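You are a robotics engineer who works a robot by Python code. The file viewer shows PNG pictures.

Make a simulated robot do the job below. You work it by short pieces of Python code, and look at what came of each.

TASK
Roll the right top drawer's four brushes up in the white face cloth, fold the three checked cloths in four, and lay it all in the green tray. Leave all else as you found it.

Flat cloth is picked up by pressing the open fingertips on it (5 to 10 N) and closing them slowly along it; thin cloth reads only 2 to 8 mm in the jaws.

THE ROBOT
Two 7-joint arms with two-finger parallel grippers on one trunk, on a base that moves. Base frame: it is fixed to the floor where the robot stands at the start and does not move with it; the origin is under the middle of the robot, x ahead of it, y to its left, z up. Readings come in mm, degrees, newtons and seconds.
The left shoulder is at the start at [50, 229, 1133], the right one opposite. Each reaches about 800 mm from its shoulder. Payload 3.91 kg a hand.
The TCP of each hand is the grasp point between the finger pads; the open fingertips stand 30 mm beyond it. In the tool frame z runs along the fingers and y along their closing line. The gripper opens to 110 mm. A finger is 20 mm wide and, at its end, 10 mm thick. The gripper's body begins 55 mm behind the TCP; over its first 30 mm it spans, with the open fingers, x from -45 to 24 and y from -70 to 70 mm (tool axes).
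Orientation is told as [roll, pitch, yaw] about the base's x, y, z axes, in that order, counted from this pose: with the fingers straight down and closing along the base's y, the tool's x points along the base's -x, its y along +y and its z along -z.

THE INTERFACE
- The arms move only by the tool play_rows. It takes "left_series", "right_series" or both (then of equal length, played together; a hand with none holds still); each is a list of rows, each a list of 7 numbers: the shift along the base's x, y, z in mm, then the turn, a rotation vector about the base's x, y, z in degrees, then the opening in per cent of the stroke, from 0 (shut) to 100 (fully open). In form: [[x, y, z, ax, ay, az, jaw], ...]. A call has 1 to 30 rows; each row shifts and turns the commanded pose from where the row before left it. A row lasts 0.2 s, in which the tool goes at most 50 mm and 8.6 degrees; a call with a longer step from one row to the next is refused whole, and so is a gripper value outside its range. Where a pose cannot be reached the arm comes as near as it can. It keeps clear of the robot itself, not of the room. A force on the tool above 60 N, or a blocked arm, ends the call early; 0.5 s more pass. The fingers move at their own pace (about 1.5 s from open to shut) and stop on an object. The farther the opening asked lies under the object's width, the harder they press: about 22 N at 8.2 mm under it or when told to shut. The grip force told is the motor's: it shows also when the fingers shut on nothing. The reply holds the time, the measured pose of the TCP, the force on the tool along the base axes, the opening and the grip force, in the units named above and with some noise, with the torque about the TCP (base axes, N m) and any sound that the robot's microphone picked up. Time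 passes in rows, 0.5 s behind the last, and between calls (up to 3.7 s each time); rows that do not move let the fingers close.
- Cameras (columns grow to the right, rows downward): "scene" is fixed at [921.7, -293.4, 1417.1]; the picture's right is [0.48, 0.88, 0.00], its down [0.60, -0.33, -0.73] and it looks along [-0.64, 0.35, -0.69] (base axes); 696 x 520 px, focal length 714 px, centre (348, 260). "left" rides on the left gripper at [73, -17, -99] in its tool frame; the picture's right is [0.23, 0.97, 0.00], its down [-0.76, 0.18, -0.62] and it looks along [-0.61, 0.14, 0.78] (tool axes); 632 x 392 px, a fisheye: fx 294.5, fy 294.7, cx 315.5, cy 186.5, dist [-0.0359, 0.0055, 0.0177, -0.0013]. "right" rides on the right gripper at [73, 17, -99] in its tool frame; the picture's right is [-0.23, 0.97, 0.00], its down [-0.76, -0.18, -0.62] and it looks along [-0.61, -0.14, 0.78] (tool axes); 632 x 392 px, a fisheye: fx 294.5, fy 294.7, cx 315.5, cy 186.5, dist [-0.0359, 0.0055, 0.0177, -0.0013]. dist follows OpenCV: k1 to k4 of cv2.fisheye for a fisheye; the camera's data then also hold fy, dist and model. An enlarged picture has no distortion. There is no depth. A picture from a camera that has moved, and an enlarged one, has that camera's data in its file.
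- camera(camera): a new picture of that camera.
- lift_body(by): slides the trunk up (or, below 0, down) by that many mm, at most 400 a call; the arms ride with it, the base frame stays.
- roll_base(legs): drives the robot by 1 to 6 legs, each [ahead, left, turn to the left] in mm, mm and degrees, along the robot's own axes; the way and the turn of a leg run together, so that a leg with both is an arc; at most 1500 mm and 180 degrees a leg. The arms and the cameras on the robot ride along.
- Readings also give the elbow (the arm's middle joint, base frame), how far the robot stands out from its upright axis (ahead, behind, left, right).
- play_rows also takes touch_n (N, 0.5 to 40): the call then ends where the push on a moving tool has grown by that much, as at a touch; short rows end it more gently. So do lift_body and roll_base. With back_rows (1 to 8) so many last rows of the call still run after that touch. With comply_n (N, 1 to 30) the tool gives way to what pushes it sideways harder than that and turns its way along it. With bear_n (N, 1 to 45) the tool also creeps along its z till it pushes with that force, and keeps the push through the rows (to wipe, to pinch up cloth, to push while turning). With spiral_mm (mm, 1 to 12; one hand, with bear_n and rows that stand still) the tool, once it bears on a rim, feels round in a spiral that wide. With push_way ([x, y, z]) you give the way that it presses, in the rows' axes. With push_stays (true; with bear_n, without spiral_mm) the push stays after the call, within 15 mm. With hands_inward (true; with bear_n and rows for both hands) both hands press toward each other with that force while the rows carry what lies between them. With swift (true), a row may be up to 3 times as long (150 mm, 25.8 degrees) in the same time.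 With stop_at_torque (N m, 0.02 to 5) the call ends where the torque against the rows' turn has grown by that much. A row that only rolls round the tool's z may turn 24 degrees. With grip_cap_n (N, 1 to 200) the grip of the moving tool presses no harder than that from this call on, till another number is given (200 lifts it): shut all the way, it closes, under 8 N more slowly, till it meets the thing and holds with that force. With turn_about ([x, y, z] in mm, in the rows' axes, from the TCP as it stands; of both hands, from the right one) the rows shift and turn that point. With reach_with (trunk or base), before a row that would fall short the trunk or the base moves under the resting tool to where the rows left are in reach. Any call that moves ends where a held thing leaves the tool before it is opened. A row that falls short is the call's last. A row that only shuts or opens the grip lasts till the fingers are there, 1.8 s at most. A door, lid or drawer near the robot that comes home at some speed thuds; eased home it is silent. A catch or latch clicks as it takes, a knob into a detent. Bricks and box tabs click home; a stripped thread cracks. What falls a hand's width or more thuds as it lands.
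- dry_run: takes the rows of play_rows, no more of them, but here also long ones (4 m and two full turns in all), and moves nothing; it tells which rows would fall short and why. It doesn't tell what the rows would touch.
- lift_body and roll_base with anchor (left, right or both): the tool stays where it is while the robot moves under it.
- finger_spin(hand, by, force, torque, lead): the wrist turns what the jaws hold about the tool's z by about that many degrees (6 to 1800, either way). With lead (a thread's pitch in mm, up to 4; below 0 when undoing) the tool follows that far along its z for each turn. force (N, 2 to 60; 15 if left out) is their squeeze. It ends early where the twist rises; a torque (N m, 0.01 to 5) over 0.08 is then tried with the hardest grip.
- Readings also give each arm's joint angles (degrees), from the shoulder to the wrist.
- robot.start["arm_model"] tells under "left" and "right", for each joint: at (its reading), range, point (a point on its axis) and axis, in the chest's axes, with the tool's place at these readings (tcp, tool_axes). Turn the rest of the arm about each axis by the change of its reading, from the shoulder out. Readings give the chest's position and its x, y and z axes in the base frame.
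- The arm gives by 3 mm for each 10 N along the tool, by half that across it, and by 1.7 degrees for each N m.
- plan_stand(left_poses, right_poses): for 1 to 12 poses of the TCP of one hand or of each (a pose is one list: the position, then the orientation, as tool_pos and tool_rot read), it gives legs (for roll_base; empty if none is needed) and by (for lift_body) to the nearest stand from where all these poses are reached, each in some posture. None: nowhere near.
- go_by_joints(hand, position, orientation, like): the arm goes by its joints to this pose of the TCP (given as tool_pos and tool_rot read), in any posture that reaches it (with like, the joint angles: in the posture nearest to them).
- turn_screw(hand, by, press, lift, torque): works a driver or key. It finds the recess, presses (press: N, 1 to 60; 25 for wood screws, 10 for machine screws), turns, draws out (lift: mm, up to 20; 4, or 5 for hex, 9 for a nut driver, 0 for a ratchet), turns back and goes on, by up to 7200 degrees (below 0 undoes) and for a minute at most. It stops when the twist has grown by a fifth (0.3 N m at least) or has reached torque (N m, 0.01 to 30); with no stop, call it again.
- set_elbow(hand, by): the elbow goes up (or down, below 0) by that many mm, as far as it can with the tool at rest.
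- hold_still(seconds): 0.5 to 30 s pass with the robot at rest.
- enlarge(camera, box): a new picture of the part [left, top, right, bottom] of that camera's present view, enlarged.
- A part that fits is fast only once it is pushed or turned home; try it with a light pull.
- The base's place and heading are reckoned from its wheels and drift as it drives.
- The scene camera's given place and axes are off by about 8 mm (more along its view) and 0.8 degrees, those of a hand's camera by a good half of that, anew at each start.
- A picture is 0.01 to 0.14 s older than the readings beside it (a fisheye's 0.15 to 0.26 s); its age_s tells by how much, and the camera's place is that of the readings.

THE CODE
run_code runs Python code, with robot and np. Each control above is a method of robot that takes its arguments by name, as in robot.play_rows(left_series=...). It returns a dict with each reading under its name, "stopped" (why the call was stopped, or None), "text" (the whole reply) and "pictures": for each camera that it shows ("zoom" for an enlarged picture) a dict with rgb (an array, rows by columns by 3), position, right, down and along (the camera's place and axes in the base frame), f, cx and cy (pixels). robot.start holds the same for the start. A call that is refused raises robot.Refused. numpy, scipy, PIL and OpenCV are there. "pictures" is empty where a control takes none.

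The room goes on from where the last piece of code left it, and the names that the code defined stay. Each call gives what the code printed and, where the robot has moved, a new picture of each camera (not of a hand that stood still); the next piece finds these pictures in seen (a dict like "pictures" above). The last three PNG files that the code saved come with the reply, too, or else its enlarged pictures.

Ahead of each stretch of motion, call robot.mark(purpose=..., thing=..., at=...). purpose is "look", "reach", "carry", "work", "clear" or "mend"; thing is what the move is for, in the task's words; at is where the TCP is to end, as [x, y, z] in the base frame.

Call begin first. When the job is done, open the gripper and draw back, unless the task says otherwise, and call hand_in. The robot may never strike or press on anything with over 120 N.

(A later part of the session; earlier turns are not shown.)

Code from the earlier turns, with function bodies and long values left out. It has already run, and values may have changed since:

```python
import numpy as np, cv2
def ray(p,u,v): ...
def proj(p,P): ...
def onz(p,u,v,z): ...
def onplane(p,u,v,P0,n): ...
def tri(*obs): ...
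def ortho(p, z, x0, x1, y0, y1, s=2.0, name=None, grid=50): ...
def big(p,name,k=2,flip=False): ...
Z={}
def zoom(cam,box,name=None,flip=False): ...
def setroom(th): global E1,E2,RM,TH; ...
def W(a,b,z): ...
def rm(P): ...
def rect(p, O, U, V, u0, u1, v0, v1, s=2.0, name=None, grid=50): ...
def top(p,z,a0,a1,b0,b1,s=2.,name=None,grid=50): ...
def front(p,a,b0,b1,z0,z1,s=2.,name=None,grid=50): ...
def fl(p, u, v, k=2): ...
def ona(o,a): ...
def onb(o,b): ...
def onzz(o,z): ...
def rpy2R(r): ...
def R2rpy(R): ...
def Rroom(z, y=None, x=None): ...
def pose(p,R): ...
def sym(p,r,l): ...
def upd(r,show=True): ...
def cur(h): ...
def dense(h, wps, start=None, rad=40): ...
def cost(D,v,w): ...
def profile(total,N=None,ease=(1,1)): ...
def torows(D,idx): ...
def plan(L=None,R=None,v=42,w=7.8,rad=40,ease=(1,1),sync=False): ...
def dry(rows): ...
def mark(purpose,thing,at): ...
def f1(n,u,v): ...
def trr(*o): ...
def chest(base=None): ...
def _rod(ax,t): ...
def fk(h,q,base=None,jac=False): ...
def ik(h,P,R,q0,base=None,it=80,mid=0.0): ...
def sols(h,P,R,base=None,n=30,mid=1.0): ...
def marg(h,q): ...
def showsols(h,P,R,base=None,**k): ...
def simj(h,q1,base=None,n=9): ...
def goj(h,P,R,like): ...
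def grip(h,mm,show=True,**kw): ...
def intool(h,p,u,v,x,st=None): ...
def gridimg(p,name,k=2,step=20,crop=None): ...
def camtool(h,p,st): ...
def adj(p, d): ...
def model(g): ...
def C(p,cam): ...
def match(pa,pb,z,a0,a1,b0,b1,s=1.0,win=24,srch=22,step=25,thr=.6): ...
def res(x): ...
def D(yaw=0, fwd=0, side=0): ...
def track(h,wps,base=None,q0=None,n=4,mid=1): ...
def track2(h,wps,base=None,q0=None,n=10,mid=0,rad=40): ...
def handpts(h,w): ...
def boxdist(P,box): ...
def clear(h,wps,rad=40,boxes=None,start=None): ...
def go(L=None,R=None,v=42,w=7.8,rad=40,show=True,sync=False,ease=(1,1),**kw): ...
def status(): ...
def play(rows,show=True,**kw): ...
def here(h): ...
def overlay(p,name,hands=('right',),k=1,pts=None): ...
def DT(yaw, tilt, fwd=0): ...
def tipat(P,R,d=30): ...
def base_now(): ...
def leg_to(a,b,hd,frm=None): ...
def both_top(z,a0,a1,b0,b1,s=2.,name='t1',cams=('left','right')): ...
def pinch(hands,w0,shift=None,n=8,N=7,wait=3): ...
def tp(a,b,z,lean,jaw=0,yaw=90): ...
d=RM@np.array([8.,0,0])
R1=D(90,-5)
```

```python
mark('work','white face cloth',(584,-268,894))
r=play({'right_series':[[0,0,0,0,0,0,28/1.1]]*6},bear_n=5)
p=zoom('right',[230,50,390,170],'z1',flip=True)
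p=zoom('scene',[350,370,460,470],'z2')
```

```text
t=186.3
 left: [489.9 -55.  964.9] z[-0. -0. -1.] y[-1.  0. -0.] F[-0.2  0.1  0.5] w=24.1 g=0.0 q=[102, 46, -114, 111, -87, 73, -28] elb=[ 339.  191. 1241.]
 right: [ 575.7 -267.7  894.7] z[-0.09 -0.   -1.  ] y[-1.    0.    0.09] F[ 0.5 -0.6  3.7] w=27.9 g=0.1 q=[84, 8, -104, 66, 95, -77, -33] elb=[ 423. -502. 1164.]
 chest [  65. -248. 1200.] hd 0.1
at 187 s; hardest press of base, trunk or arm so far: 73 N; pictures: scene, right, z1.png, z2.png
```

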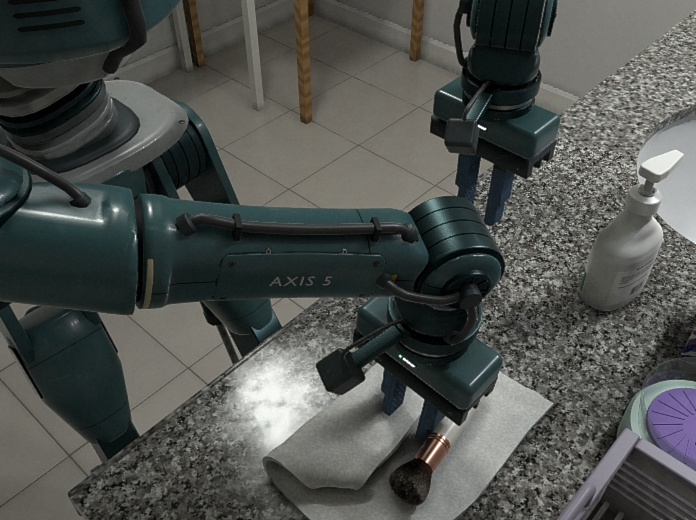

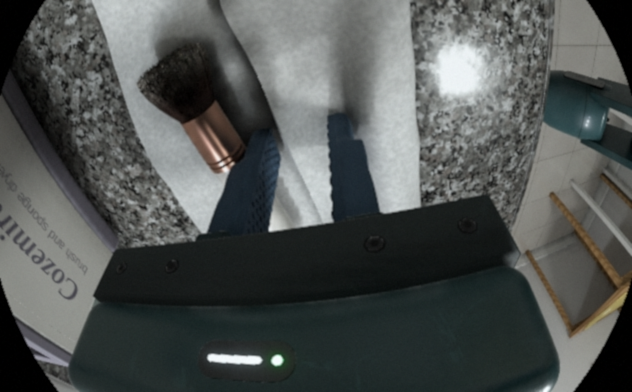

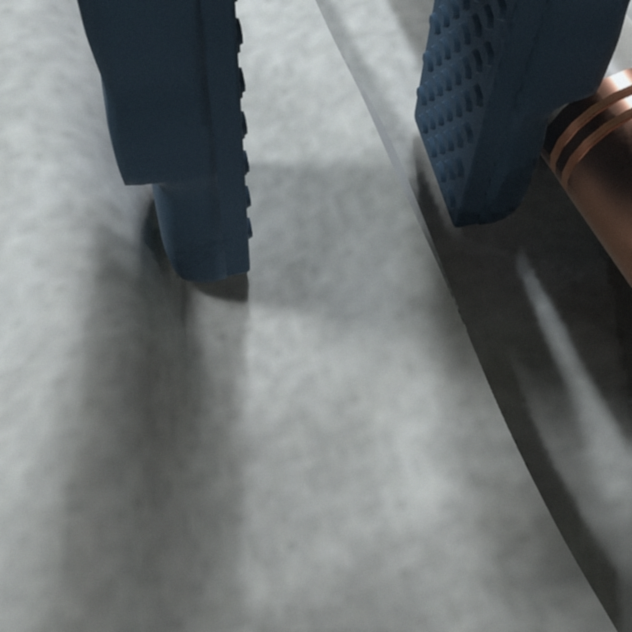

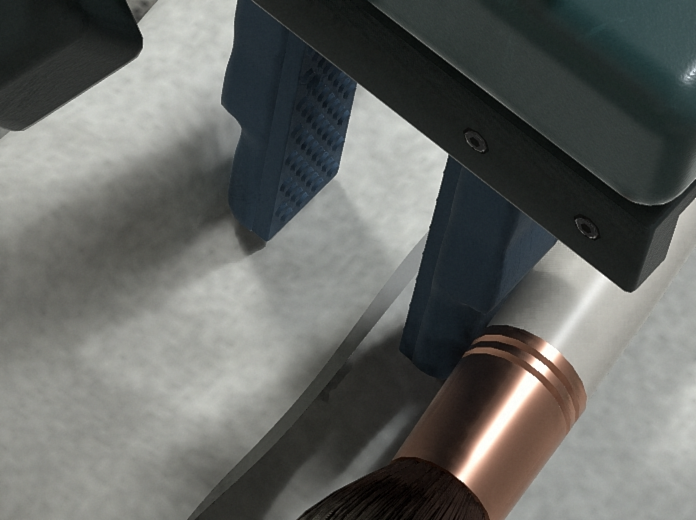

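```python
r=pinch(['right'],28,shift=(-9,0,0),n=8,N=4,wait=0)
p=zoom('right',[230,50,390,170],'z1',flip=True)
p=zoom('scene',[350,370,460,470],'z2')
```

```text
t=192.3
 left: [489.9 -54.9 964.9] z[-0. -0. -1.] y[-1.  0. -0.] F[-0.3  0.1  0.5] w=24.1 g=0.1 q=[102, 46, -114, 111, -87, 73, -28] elb=[ 339.  191. 1241.]
 right: [ 565.7 -267.5  895.1] z[-0.08 -0.   -1.  ] y[-1.    0.    0.08] F[1.5 0.1 4.6] w=8.5 g=21.8 q=[84, 10, -104, 69, 94, -77, -30] elb=[ 422. -509. 1165.]
 chest [  65. -248. 1200.] hd 0.1
at 193 s; hardest press of base, trunk or arm so far: 73 N; pictures: scene, right, z1.png, z2.png
```

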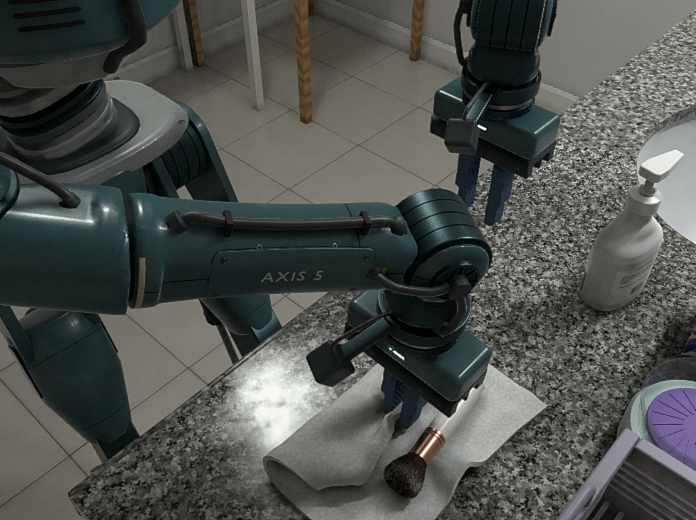

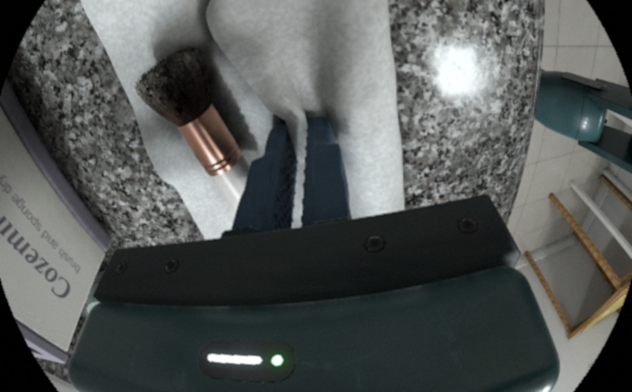

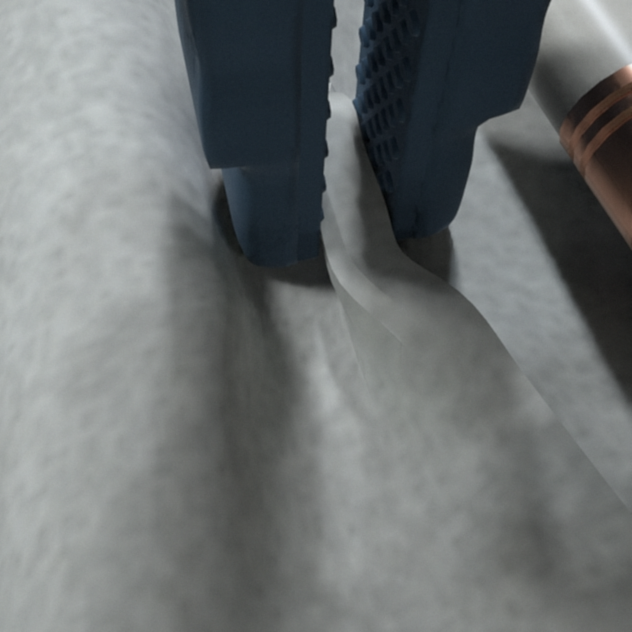

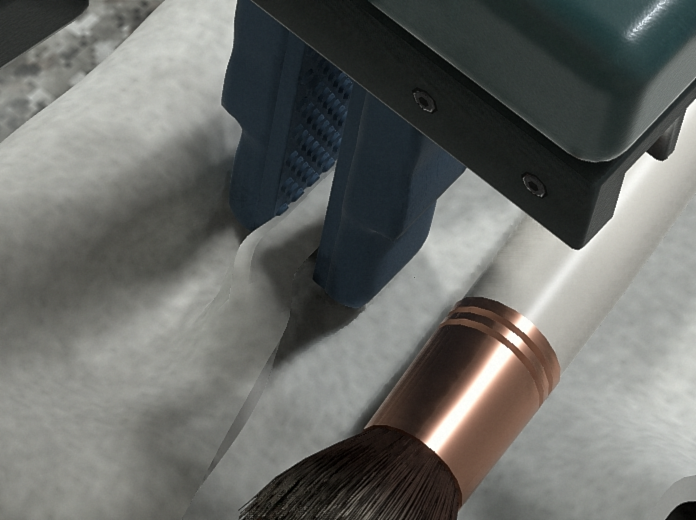

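```python
mark('work','white face cloth',(560,-268,915))
go(R=[((561,-268,914),D(90,0),0)],v=8)
p=zoom('right',[220,30,400,170],'z1',flip=True)
p=zoom('scene',[330,350,480,490],'z2')
```

```text
t=194.0
 left: [490.1 -54.9 964.9] z[-0. -0. -1.] y[-1.  0. -0.] F[-0.4  0.1  0.5] w=24.1 g=0.1 q=[102, 46, -114, 111, -87, 73, -28] elb=[ 339.  191. 1241.]
 right: [ 561.2 -268.1  912.5] z[ 0.  0. -1.] y[-1.    0.01 -0.  ] F[-0.2  0.1 -0.1] w=8.3 g=21.7 q=[87, 12, -104, 77, 90, -75, -24] elb=[ 422. -524. 1179.]
 chest [  65. -248. 1200.] hd 0.1
at 194 s; hardest press of base, trunk or arm so far: 73 N; pictures: scene, right, z1.png, z2.png
```

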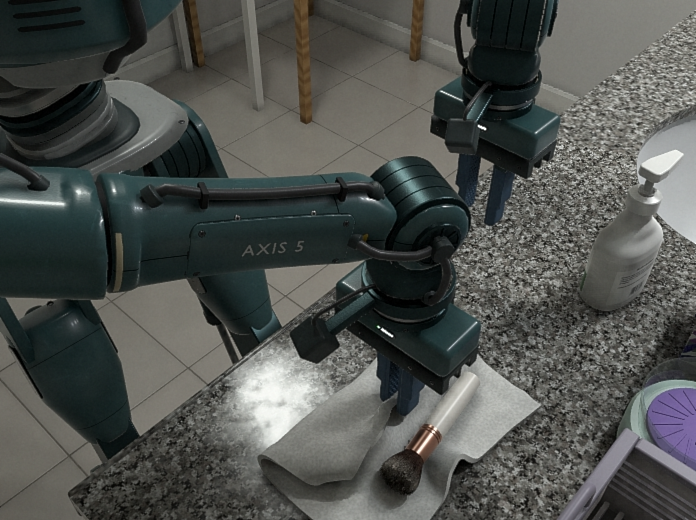

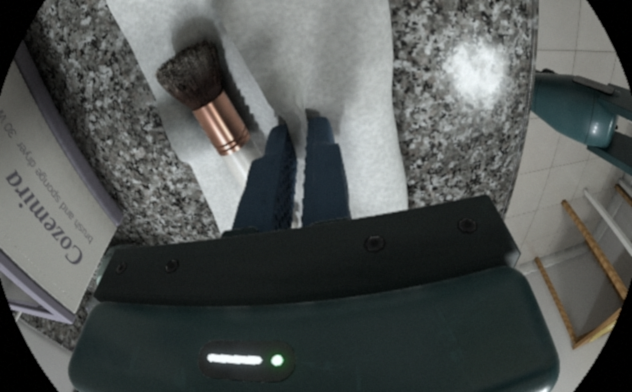

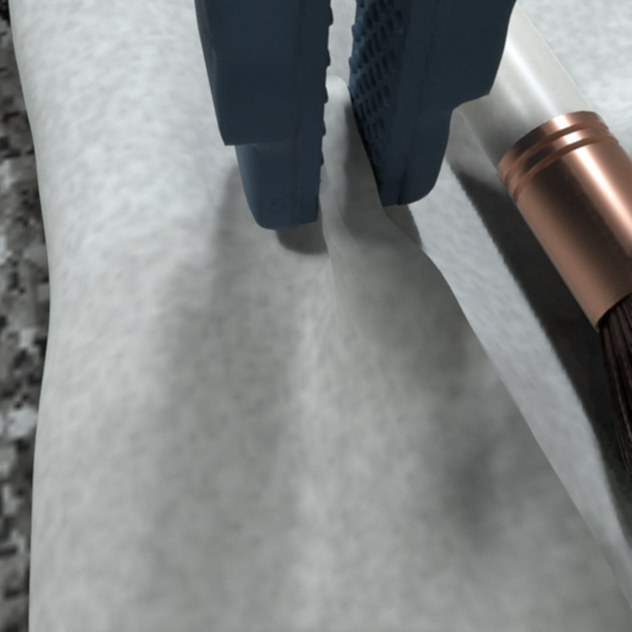

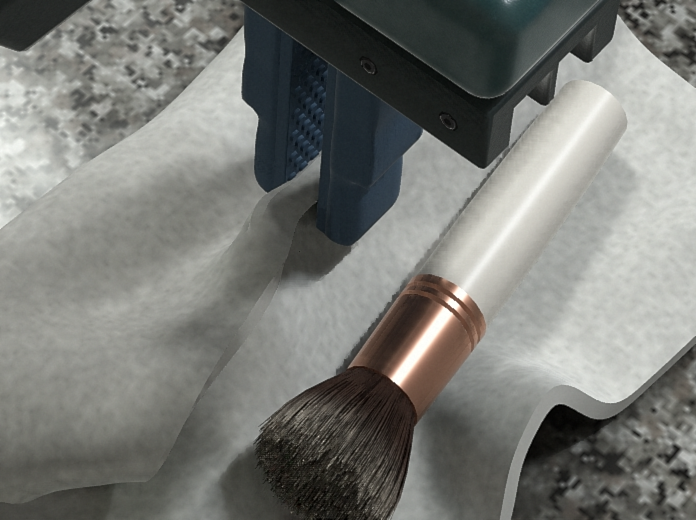

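```python
mark('mend','white face cloth',(561,-268,912))
r=play({'right_series':[[0,0,0,0,0,0,13/1.1]]*2})
p=zoom('right',[220,30,400,170],'z1',flip=True)
p=zoom('scene',[330,350,480,490],'z2')
```

```text
t=195.0
 left: [490.1 -54.9 964.8] z[-0. -0. -1.] y[-1.  0. -0.] F[-0.4  0.1  0.5] w=24.1 g=0.1 q=[102, 46, -114, 111, -87, 73, -28] elb=[ 339.  191. 1241.]
 right: [ 561.2 -268.2  912.5] z[ 0.  0. -1.] y[-1.    0.01  0.  ] F[-0.3 -0.1  0.1] w=13.4 g=0.1 q=[87, 12, -104, 77, 90, -75, -24] elb=[ 422. -524. 1179.]
 chest [  65. -248. 1200.] hd 0.1
at 195 s; hardest press of base, trunk or arm so far: 73 N; pictures: scene, right, z1.png, z2.png
```

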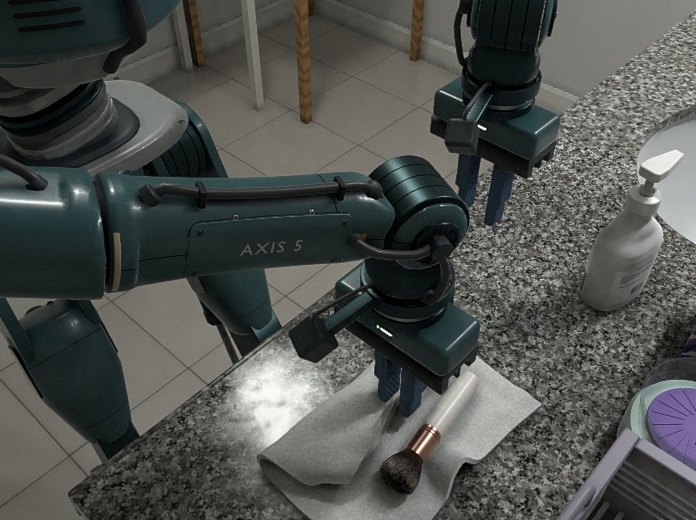

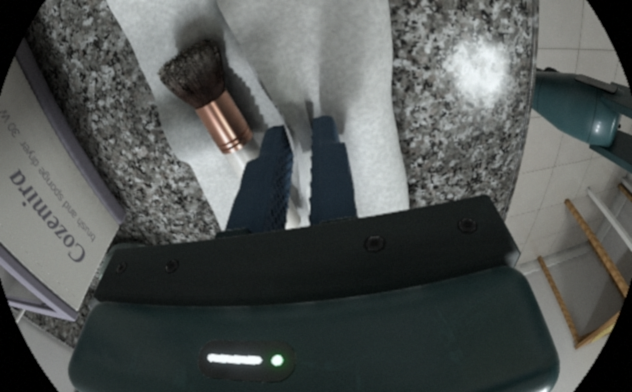

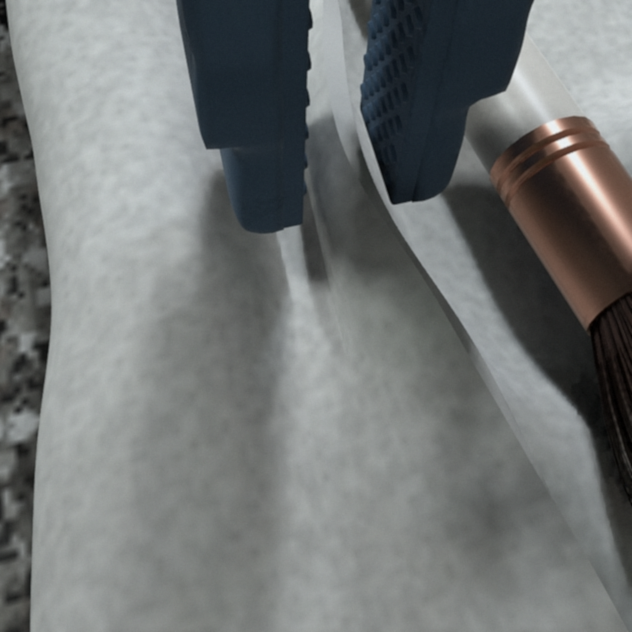

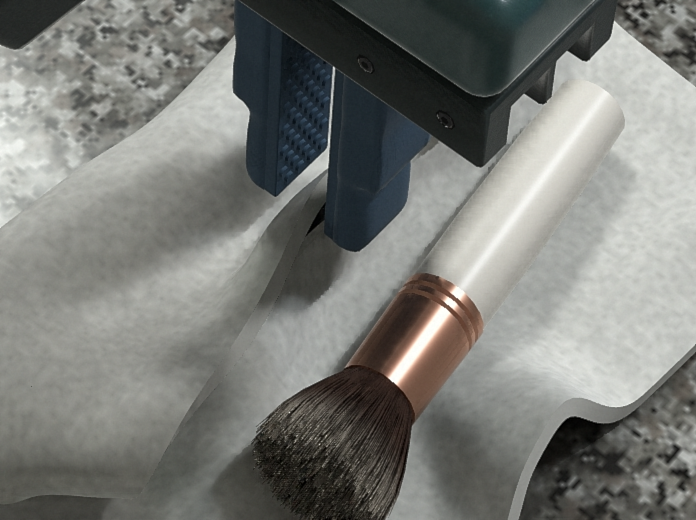

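```python
p=zoom('right',[265,85,335,145],'z1',flip=False)
p=zoom('scene',[365,380,425,440],'z2')
```

```text
at 195 s; hardest press of base, trunk or arm so far: 73 N; pictures: z1.png, z2.png
```

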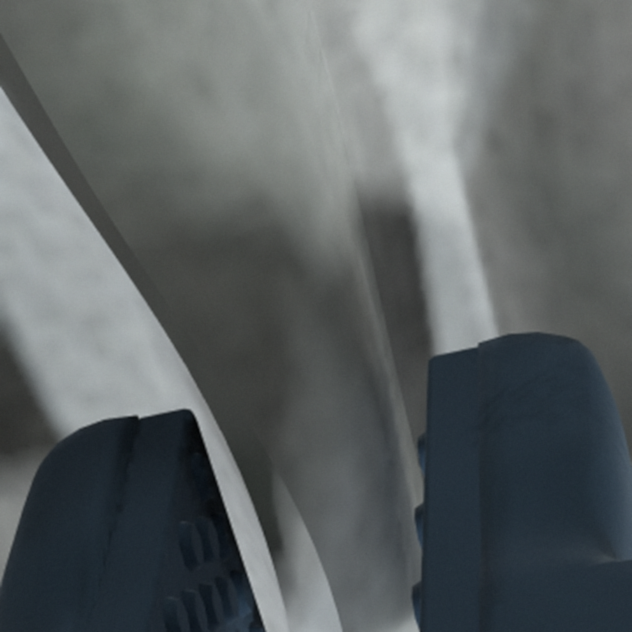

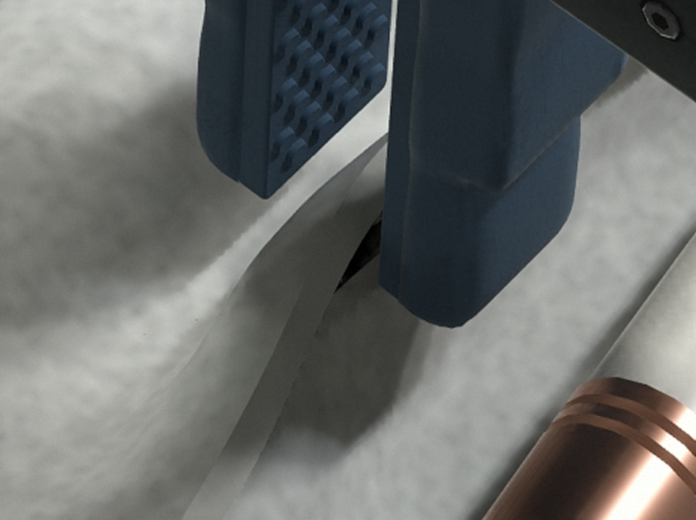

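```python
pr=C(Z['z1'],'right'); ps=C(Z['z2'],'scene')
print(trr((pr,430,358),(ps,266,198)), trr((pr,190,410),(ps,381,283)))
# local correction of the scene camera so that the finger corners agree
P1=W(561.2-6.7,-277,882.5); P2=W(561.2+6.7,-277,882.5)
print(proj(pr,P1),proj(pr,P2),proj(ps,P1),proj(ps,P2))
def curve3(pa,ca,pb,cb,offa=(0,0),offb=(0,0)):
    cb=np.array(cb,float); t=np.linspace(0,len(cb)-1,200); cbd=np.c_[np.interp(t,range(len(cb)),cb[:,0]),np.interp(t,range(len(cb)),cb[:,1])]
    out=[]
    for u,v in ca:
        res=[]
        for q in cbd:
            o1,d1=ray(pa,u+offa[0],v+offa[1]); o2,d2=ray(pb,q[0]+offb[0],q[1]+offb[1])
            n=np.cross(d1,d2); n/=np.linalg.norm(n); e=abs((o2-o1)@n)
            res.append((e,q))
        e,q=min(res,key=lambda x:x[0])
        out.append((trr((pa,u+offa[0],v+offa[1]),(pb,q[0]+offb[0],q[1]+offb[1]))[0],round(e,2)))
    return out
oa=(proj(pr,P1)+proj(pr,P2))/2-np.array([310,384]); ob=(proj(ps,P1)+proj(ps,P2))/2-np.array([323.5,240.5])
for x in curve3(pr,[(0,88),(100,235),(190,375),(240,480),(285,610)],ps,[(410,170),(382,212),(337,288),(290,400),(240,500),(200,580)],oa,ob): print(x)
for x in curve3(pr,[(330,60),(355,190),(395,380),(420,500)],ps,[(170,380),(235,280),(270,232),(330,178),(387,135)],oa,ob): print(x)
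```

```text
(array([ 555.1, -273.2,  872.7]), [0.9, 0.9]) (array([ 571.3, -273.7,  873.9]), [0.9, 0.9])
[423.32568191 356.44056075] [212.56399504 400.74527522] [246.5620731  155.77083988] [345.59538203 229.31865026]
(array([ 573.1, -299. ,  884.2]), np.float64(0.1))
(array([ 570.2, -289.9,  885.2]), np.float64(0.02))
(array([ 567.3, -281.1,  886.7]), np.float64(0.05))
(array([ 565.9, -274.4,  888.1]), np.float64(0.04))
(array([ 565.2, -267.4,  890.2]), np.float64(2.12))
(array([ 556.2, -292.9,  873.3]), np.float64(0.02))
(array([ 556.1, -286.5,  877.8]), np.float64(0.03))
(array([ 556.2, -275.6,  881.7]), np.float64(0.08))
(array([ 556.6, -267.2,  881.6]), np.float64(0.07))
at 195 s; hardest press of base, trunk or arm so far: 73 N; pictures: none, as the robot has not moved
```

```python
mark('reach','white face cloth',(561,-268,909))
r=play({'right_series':[[0,0,-3,0,0,0,13/1.1],[0,0,0,0,0,0,0]]})
p=zoom('right',[250,60,360,160],'z1',flip=True)
p=zoom('scene',[355,370,445,450],'z2')
```

```text
t=195.7
 left: [490.1 -54.9 964.8] z[-0. -0. -1.] y[-1.  0. -0.] F[-0.4  0.1  0.5] w=24.1 g=0.1 q=[102, 46, -114, 111, -87, 73, -28] elb=[ 339.  191. 1241.]
 right: [ 561.  -268.2  909.6] z[ 0.  0. -1.] y[-1.    0.01 -0.  ] F[-0.2  0.1  0. ] w=3.1 g=22.1 q=[87, 12, -104, 77, 90, -75, -24] elb=[ 422. -523. 1177.]
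 chest [  65. -248. 1200.] hd 0.1
at 196 s; hardest press of base, trunk or arm so far: 73 N; pictures: scene, right, z1.png, z2.png
```

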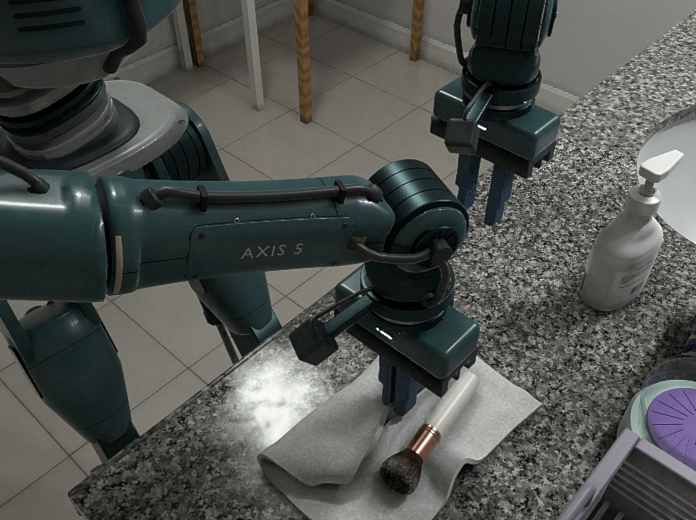

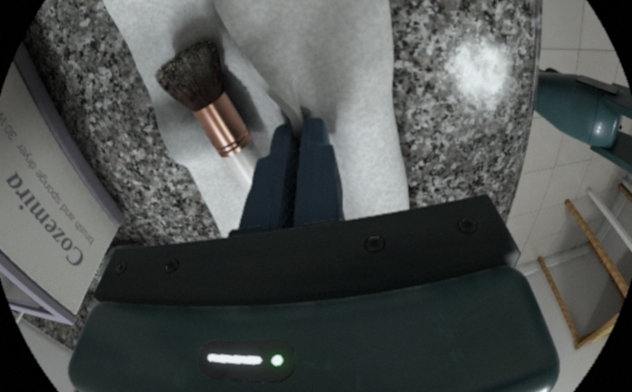

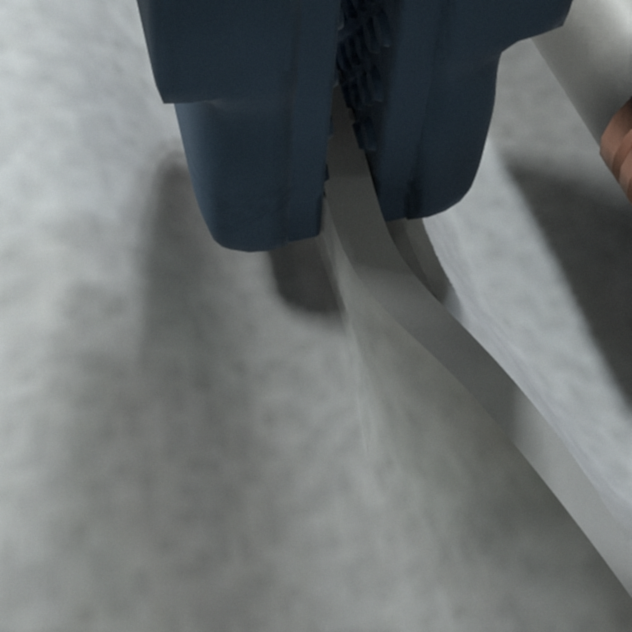

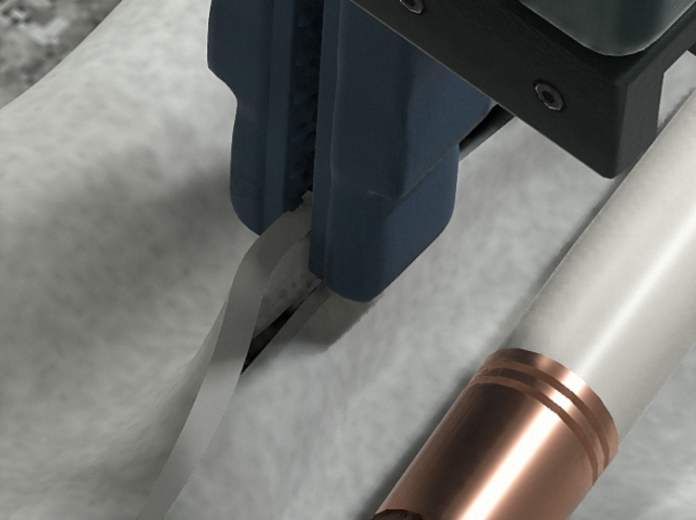

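```python
mark('work','white face cloth',tp(512,-268,926,35)[0])
go(R=[tp(548,-268,903,10),tp(512,-268,926,35)],v=16,w=6,rad=20)
p=zoom('scene',[240,330,580,520],'z2')
both_top(865,470,690,-420,-130,3.,'t2',cams=('scene',))
```

```text
t=197.8
 left: [490.2 -55.1 964.8] z[-0. -0. -1.] y[-1.  0. -0.] F[-0.2  0.3  0.4] w=24.1 g=0.0 q=[102, 46, -114, 111, -87, 73, -28] elb=[ 340.  191. 1242.]
 right: [ 494.5 -268.3  951. ] z[ 0.57  0.   -0.82] y[-0.82 -0.01 -0.57] F[ 0.4 -0.1 -0.5] w=2.7 g=21.9 q=[95, 16, -113, 117, 50, -78, 21] elb=[ 418. -546. 1221.]
 chest [  65. -248. 1201.] hd 0.1
at 198 s; hardest press of base, trunk or arm so far: 73 N; pictures: scene, right, z2.png, t2.png
```

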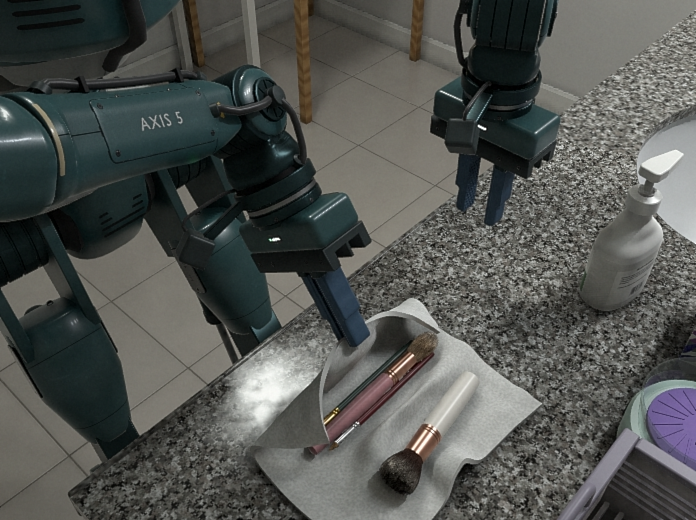

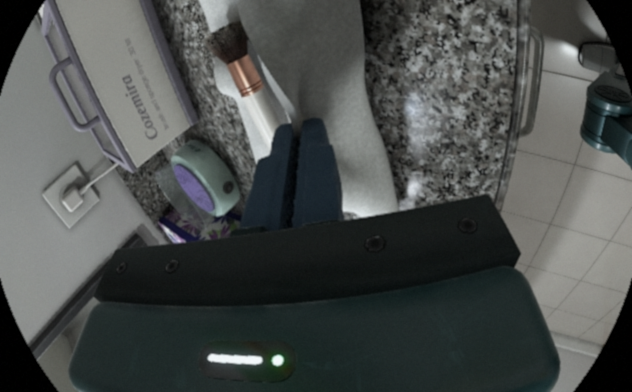

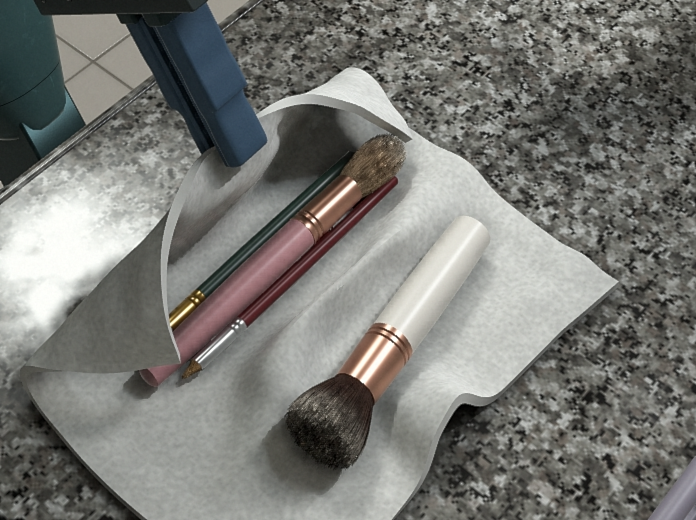

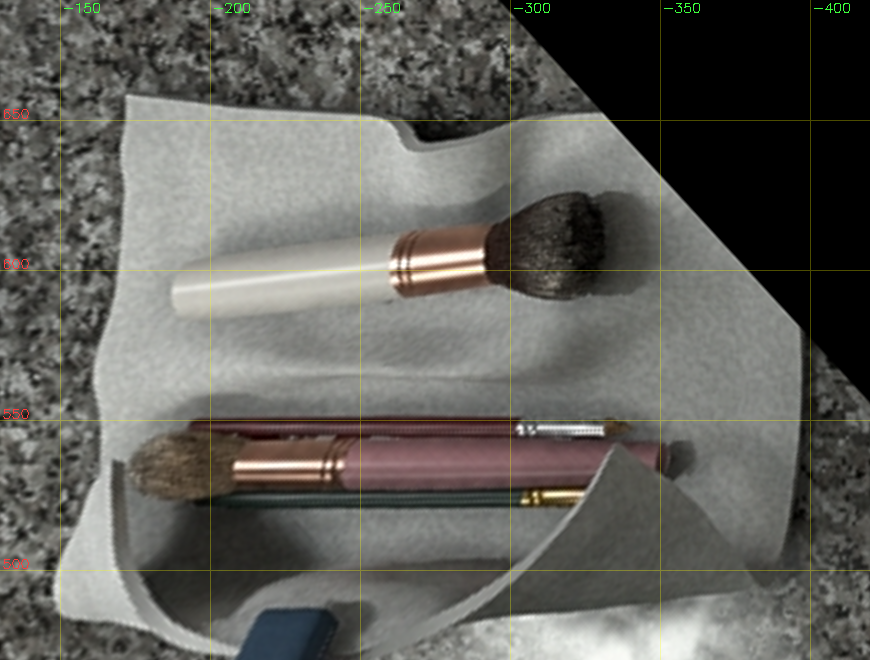

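```python
mark('reach','white face cloth',(636,-272,894))
go(L=[((595,-130,965),D(90),28),((636,-272,935),D(90),28)],v=34,rad=50)
both_top(863,470,690,-420,-130,3.,'t1',cams=('left',))
p=zoom('left',[200,20,420,190],'z1',flip=True)
```

```text
t=200.6
 left: [ 635.9 -272.4  934.6] z[-0.01 -0.   -1.  ] y[-1.   -0.    0.01] F[-0.7  0.2  0.3] w=27.2 g=0.0 q=[88, -7, -106, 41, -79, 78, -44] elb=[ 420.  -73. 1183.]
 right: [ 494.3 -268.2  950.8] z[ 0.57  0.   -0.82] y[-0.82 -0.01 -0.57] F[ 0.4 -0.3 -0.5] w=2.7 g=21.9 q=[95, 16, -113, 117, 50, -78, 21] elb=[ 418. -545. 1221.]
 chest [  65. -248. 1201.] hd 0.1
at 201 s; hardest press of base, trunk or arm so far: 73 N; pictures: scene, left, t1.png, z1.png
```

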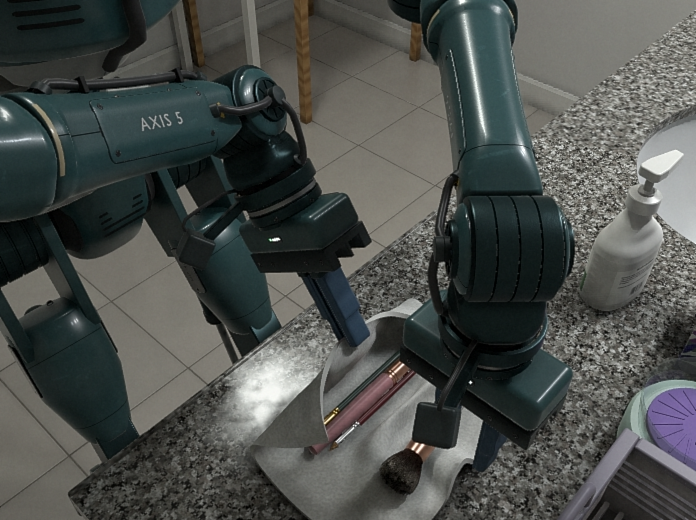

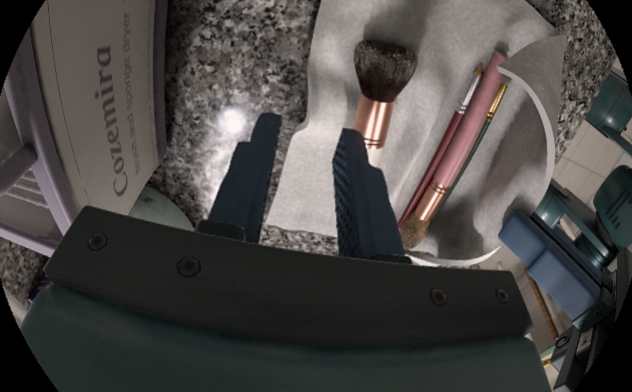

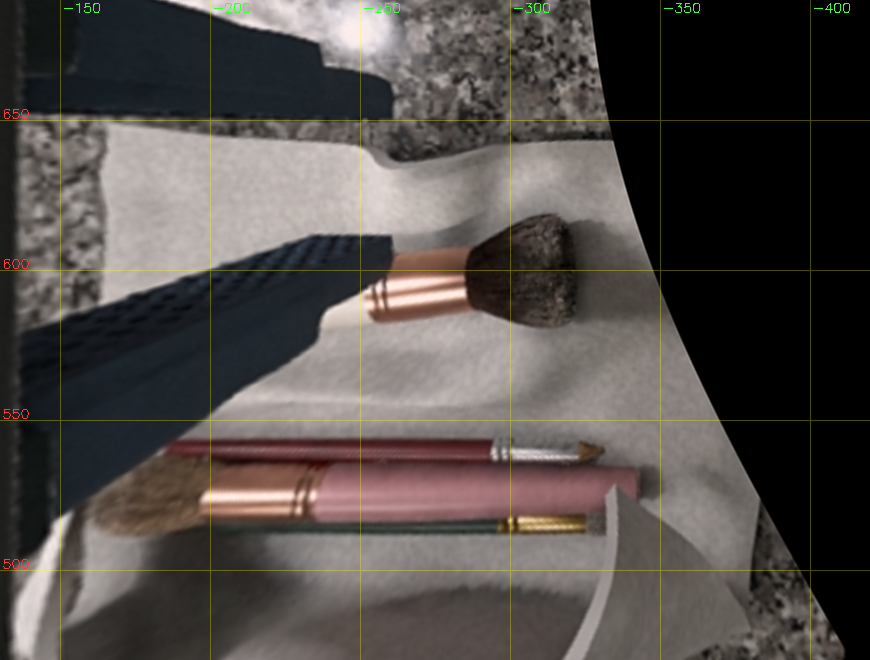

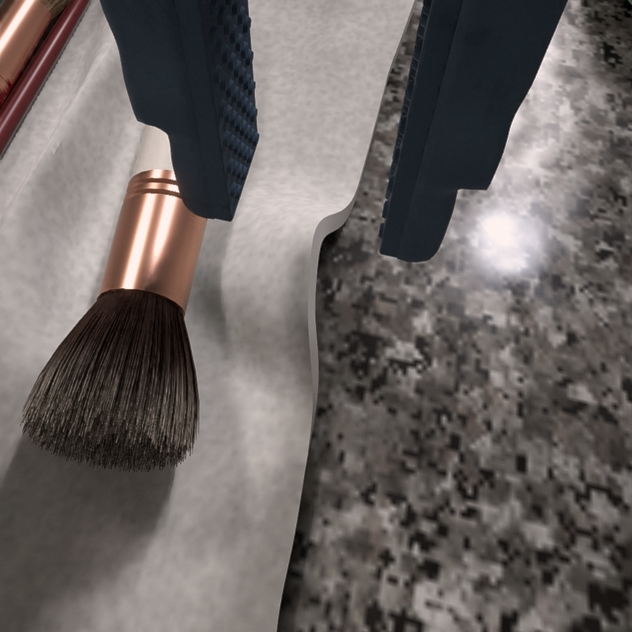

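```python
go(L=[((632,-272,915),D(90),26),((632,-272,894),D(90),26)],v=16,rad=10,show=False)
r=play({'left_series':[[0,0,0,0,0,0,26/1.1]]*4},bear_n=5)
p=zoom('left',[240,50,400,170],'z1',flip=True)
```

```text
t=203.1
 left: [ 632.4 -271.1  890.3] z[ 0. -0. -1.] y[-1.  0. -0.] F[-0.3  0.6  3.4] w=27.2 g=0.0 q=[83, -7, -108, 39, -82, 74, -44] elb=[ 417.  -76. 1159.]
 right: [ 494.1 -268.1  951. ] z[ 0.57  0.   -0.82] y[-0.82 -0.01 -0.57] F[ 0.3 -0.2 -0.3] w=2.7 g=22.2 q=[95, 16, -113, 117, 50, -78, 21] elb=[ 418. -545. 1221.]
 chest [  65. -248. 1201.] hd 0.1
at 203 s; hardest press of base, trunk or arm so far: 73 N; pictures: scene, left, z1.png
```

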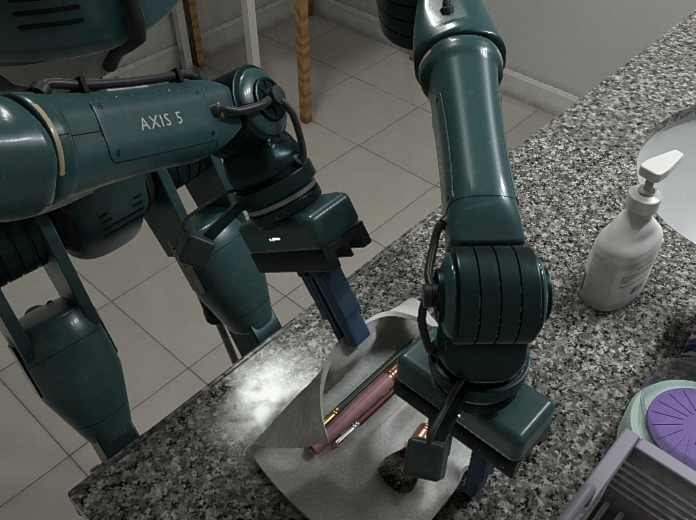

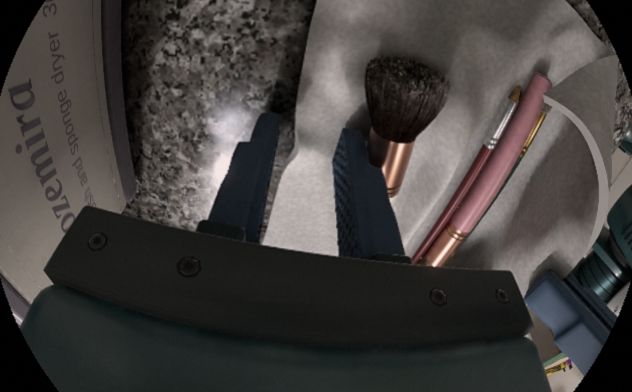

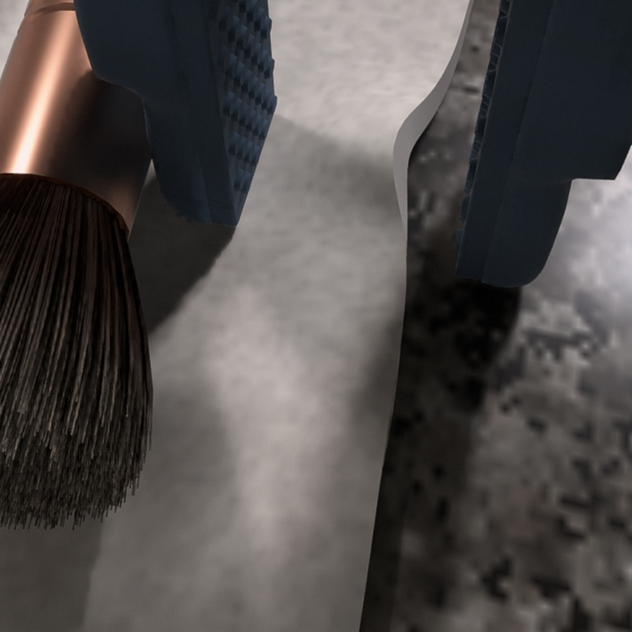

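```python
r=pinch(['left'],26,shift=(3,0,0),n=4,N=4,wait=0)
p=zoom('left',[240,50,400,170],'z1',flip=True)
```

```text
t=209.7
 left: [ 634.9 -271.7  890.3] z[ 0.  0. -1.] y[-1. -0. -0.] F[-0.8  0.3  4.2] w=8.5 g=5.9 q=[83, -8, -107, 37, -81, 74, -45] elb=[ 415.  -81. 1157.]
 right: [ 494.  -268.1  951.1] z[ 0.57  0.   -0.82] y[-0.82 -0.01 -0.57] F[ 0.3 -0.2 -0.3] w=2.7 g=22.1 q=[95, 16, -113, 117, 50, -78, 21] elb=[ 418. -546. 1221.]
 chest [  65. -248. 1201.] hd 0.1
at 210 s; hardest press of base, trunk or arm so far: 73 N; pictures: scene, left, z1.png
```

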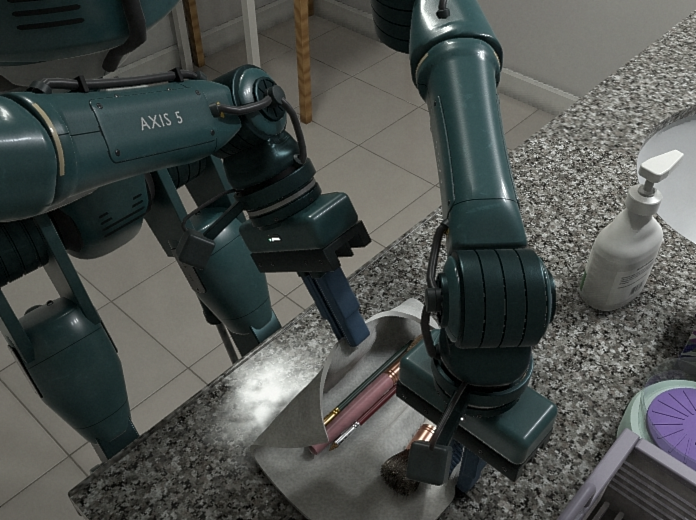

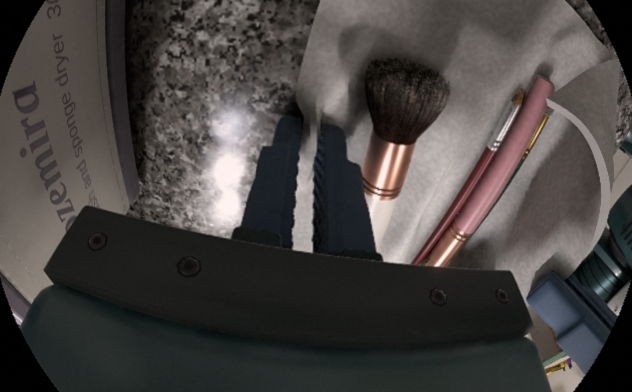

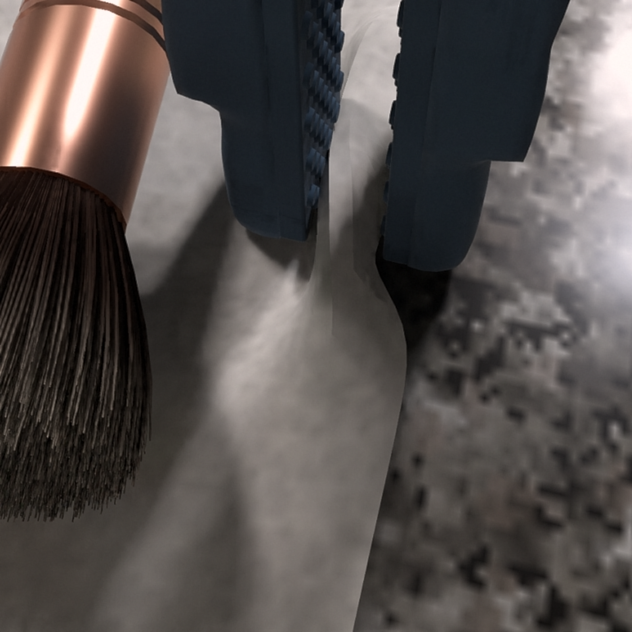

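```python
mark('work','white face cloth',(628,-272,944))
play({'left_series':[[0,0,0,0,0,0,0]]},show=False)
go(L=[tp(634,-272,885,0),tp(628,-272,916,0)],v=7,rad=10)
both_top(870,470,690,-420,-130,3.,'t1',cams=('left',))
```

```text
t=212.4
 left: [ 627.9 -272.2  944.3] z[ 0. -0. -1.] y[-1.  0. -0.] F[-0.5  0.3  0.2] w=8.5 g=5.8 q=[89, -4, -105, 47, -80, 78, -40] elb=[ 423.  -60. 1192.]
 right: [ 494.3 -268.2  950.9] z[ 0.57  0.   -0.82] y[-0.82 -0.01 -0.57] F[ 0.4 -0.3 -0.2] w=2.7 g=21.8 q=[95, 16, -113, 117, 50, -78, 21] elb=[ 418. -546. 1221.]
 chest [  65. -248. 1201.] hd 0.1
at 212 s; hardest press of base, trunk or arm so far: 73 N; pictures: scene, left, t1.png
```

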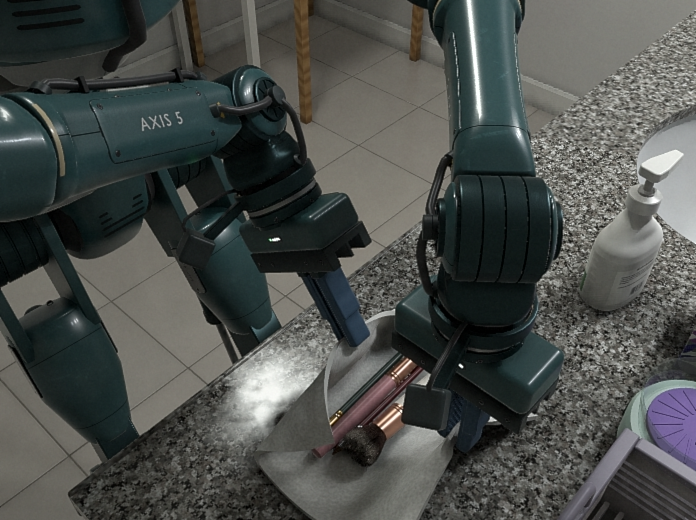

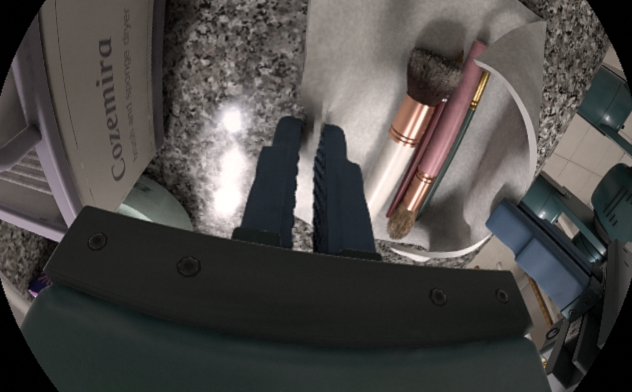

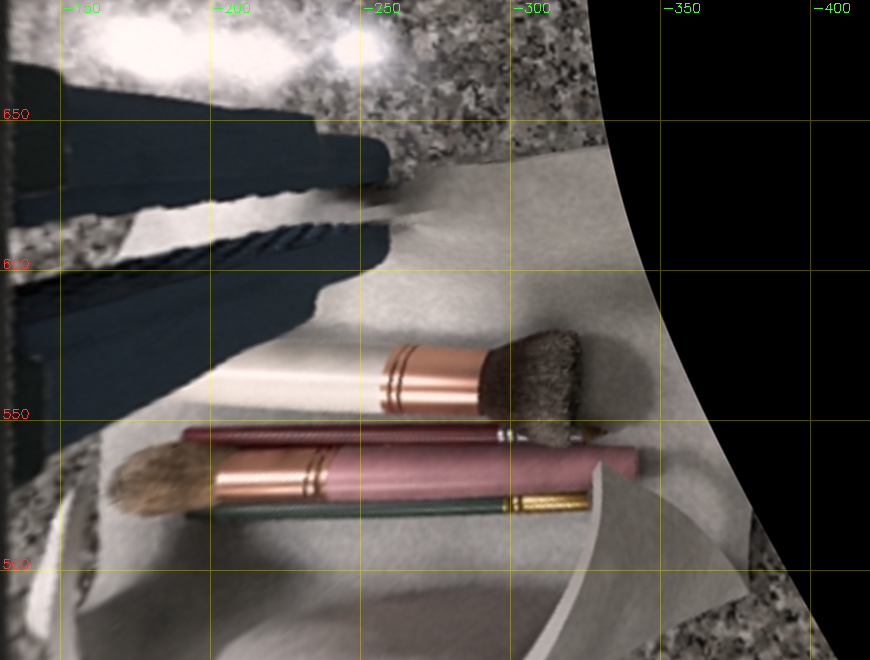

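```python
mark('work','white face cloth',(611,-272,963))
play({'left_series':[[0,0,0,0,0,0,0]]},show=False,grip_cap_n=200)
go(L=[tp(611,-272,934,0)],R=[tp(515,-268,936,28)],v=7,rad=10)
both_top(870,470,690,-420,-130,3.,'t1',cams=('left',))
p=zoom('scene',[240,330,500,520],'z2')
```

```text
t=214.3
 left: [ 610.9 -272.   964.3] z[ 0. -0. -1.] y[-1. -0. -0.] F[-0.4  0.4  0.1] w=8.5 g=6.1 q=[92, -1, -105, 55, -80, 79, -35] elb=[ 424.  -42. 1208.]
 right: [ 501.1 -268.3  962.2] z[ 0.48 -0.   -0.88] y[-0.88  0.   -0.48] F[ 0.2 -0.1 -0.3] w=2.7 g=22.2 q=[96, 18, -110, 113, 59, -76, 14] elb=[ 416. -551. 1228.]
 chest [  65. -248. 1201.] hd 0.1
at 215 s; hardest press of base, trunk or arm so far: 73 N; pictures: scene, right, left, t1.png, z2.png
```

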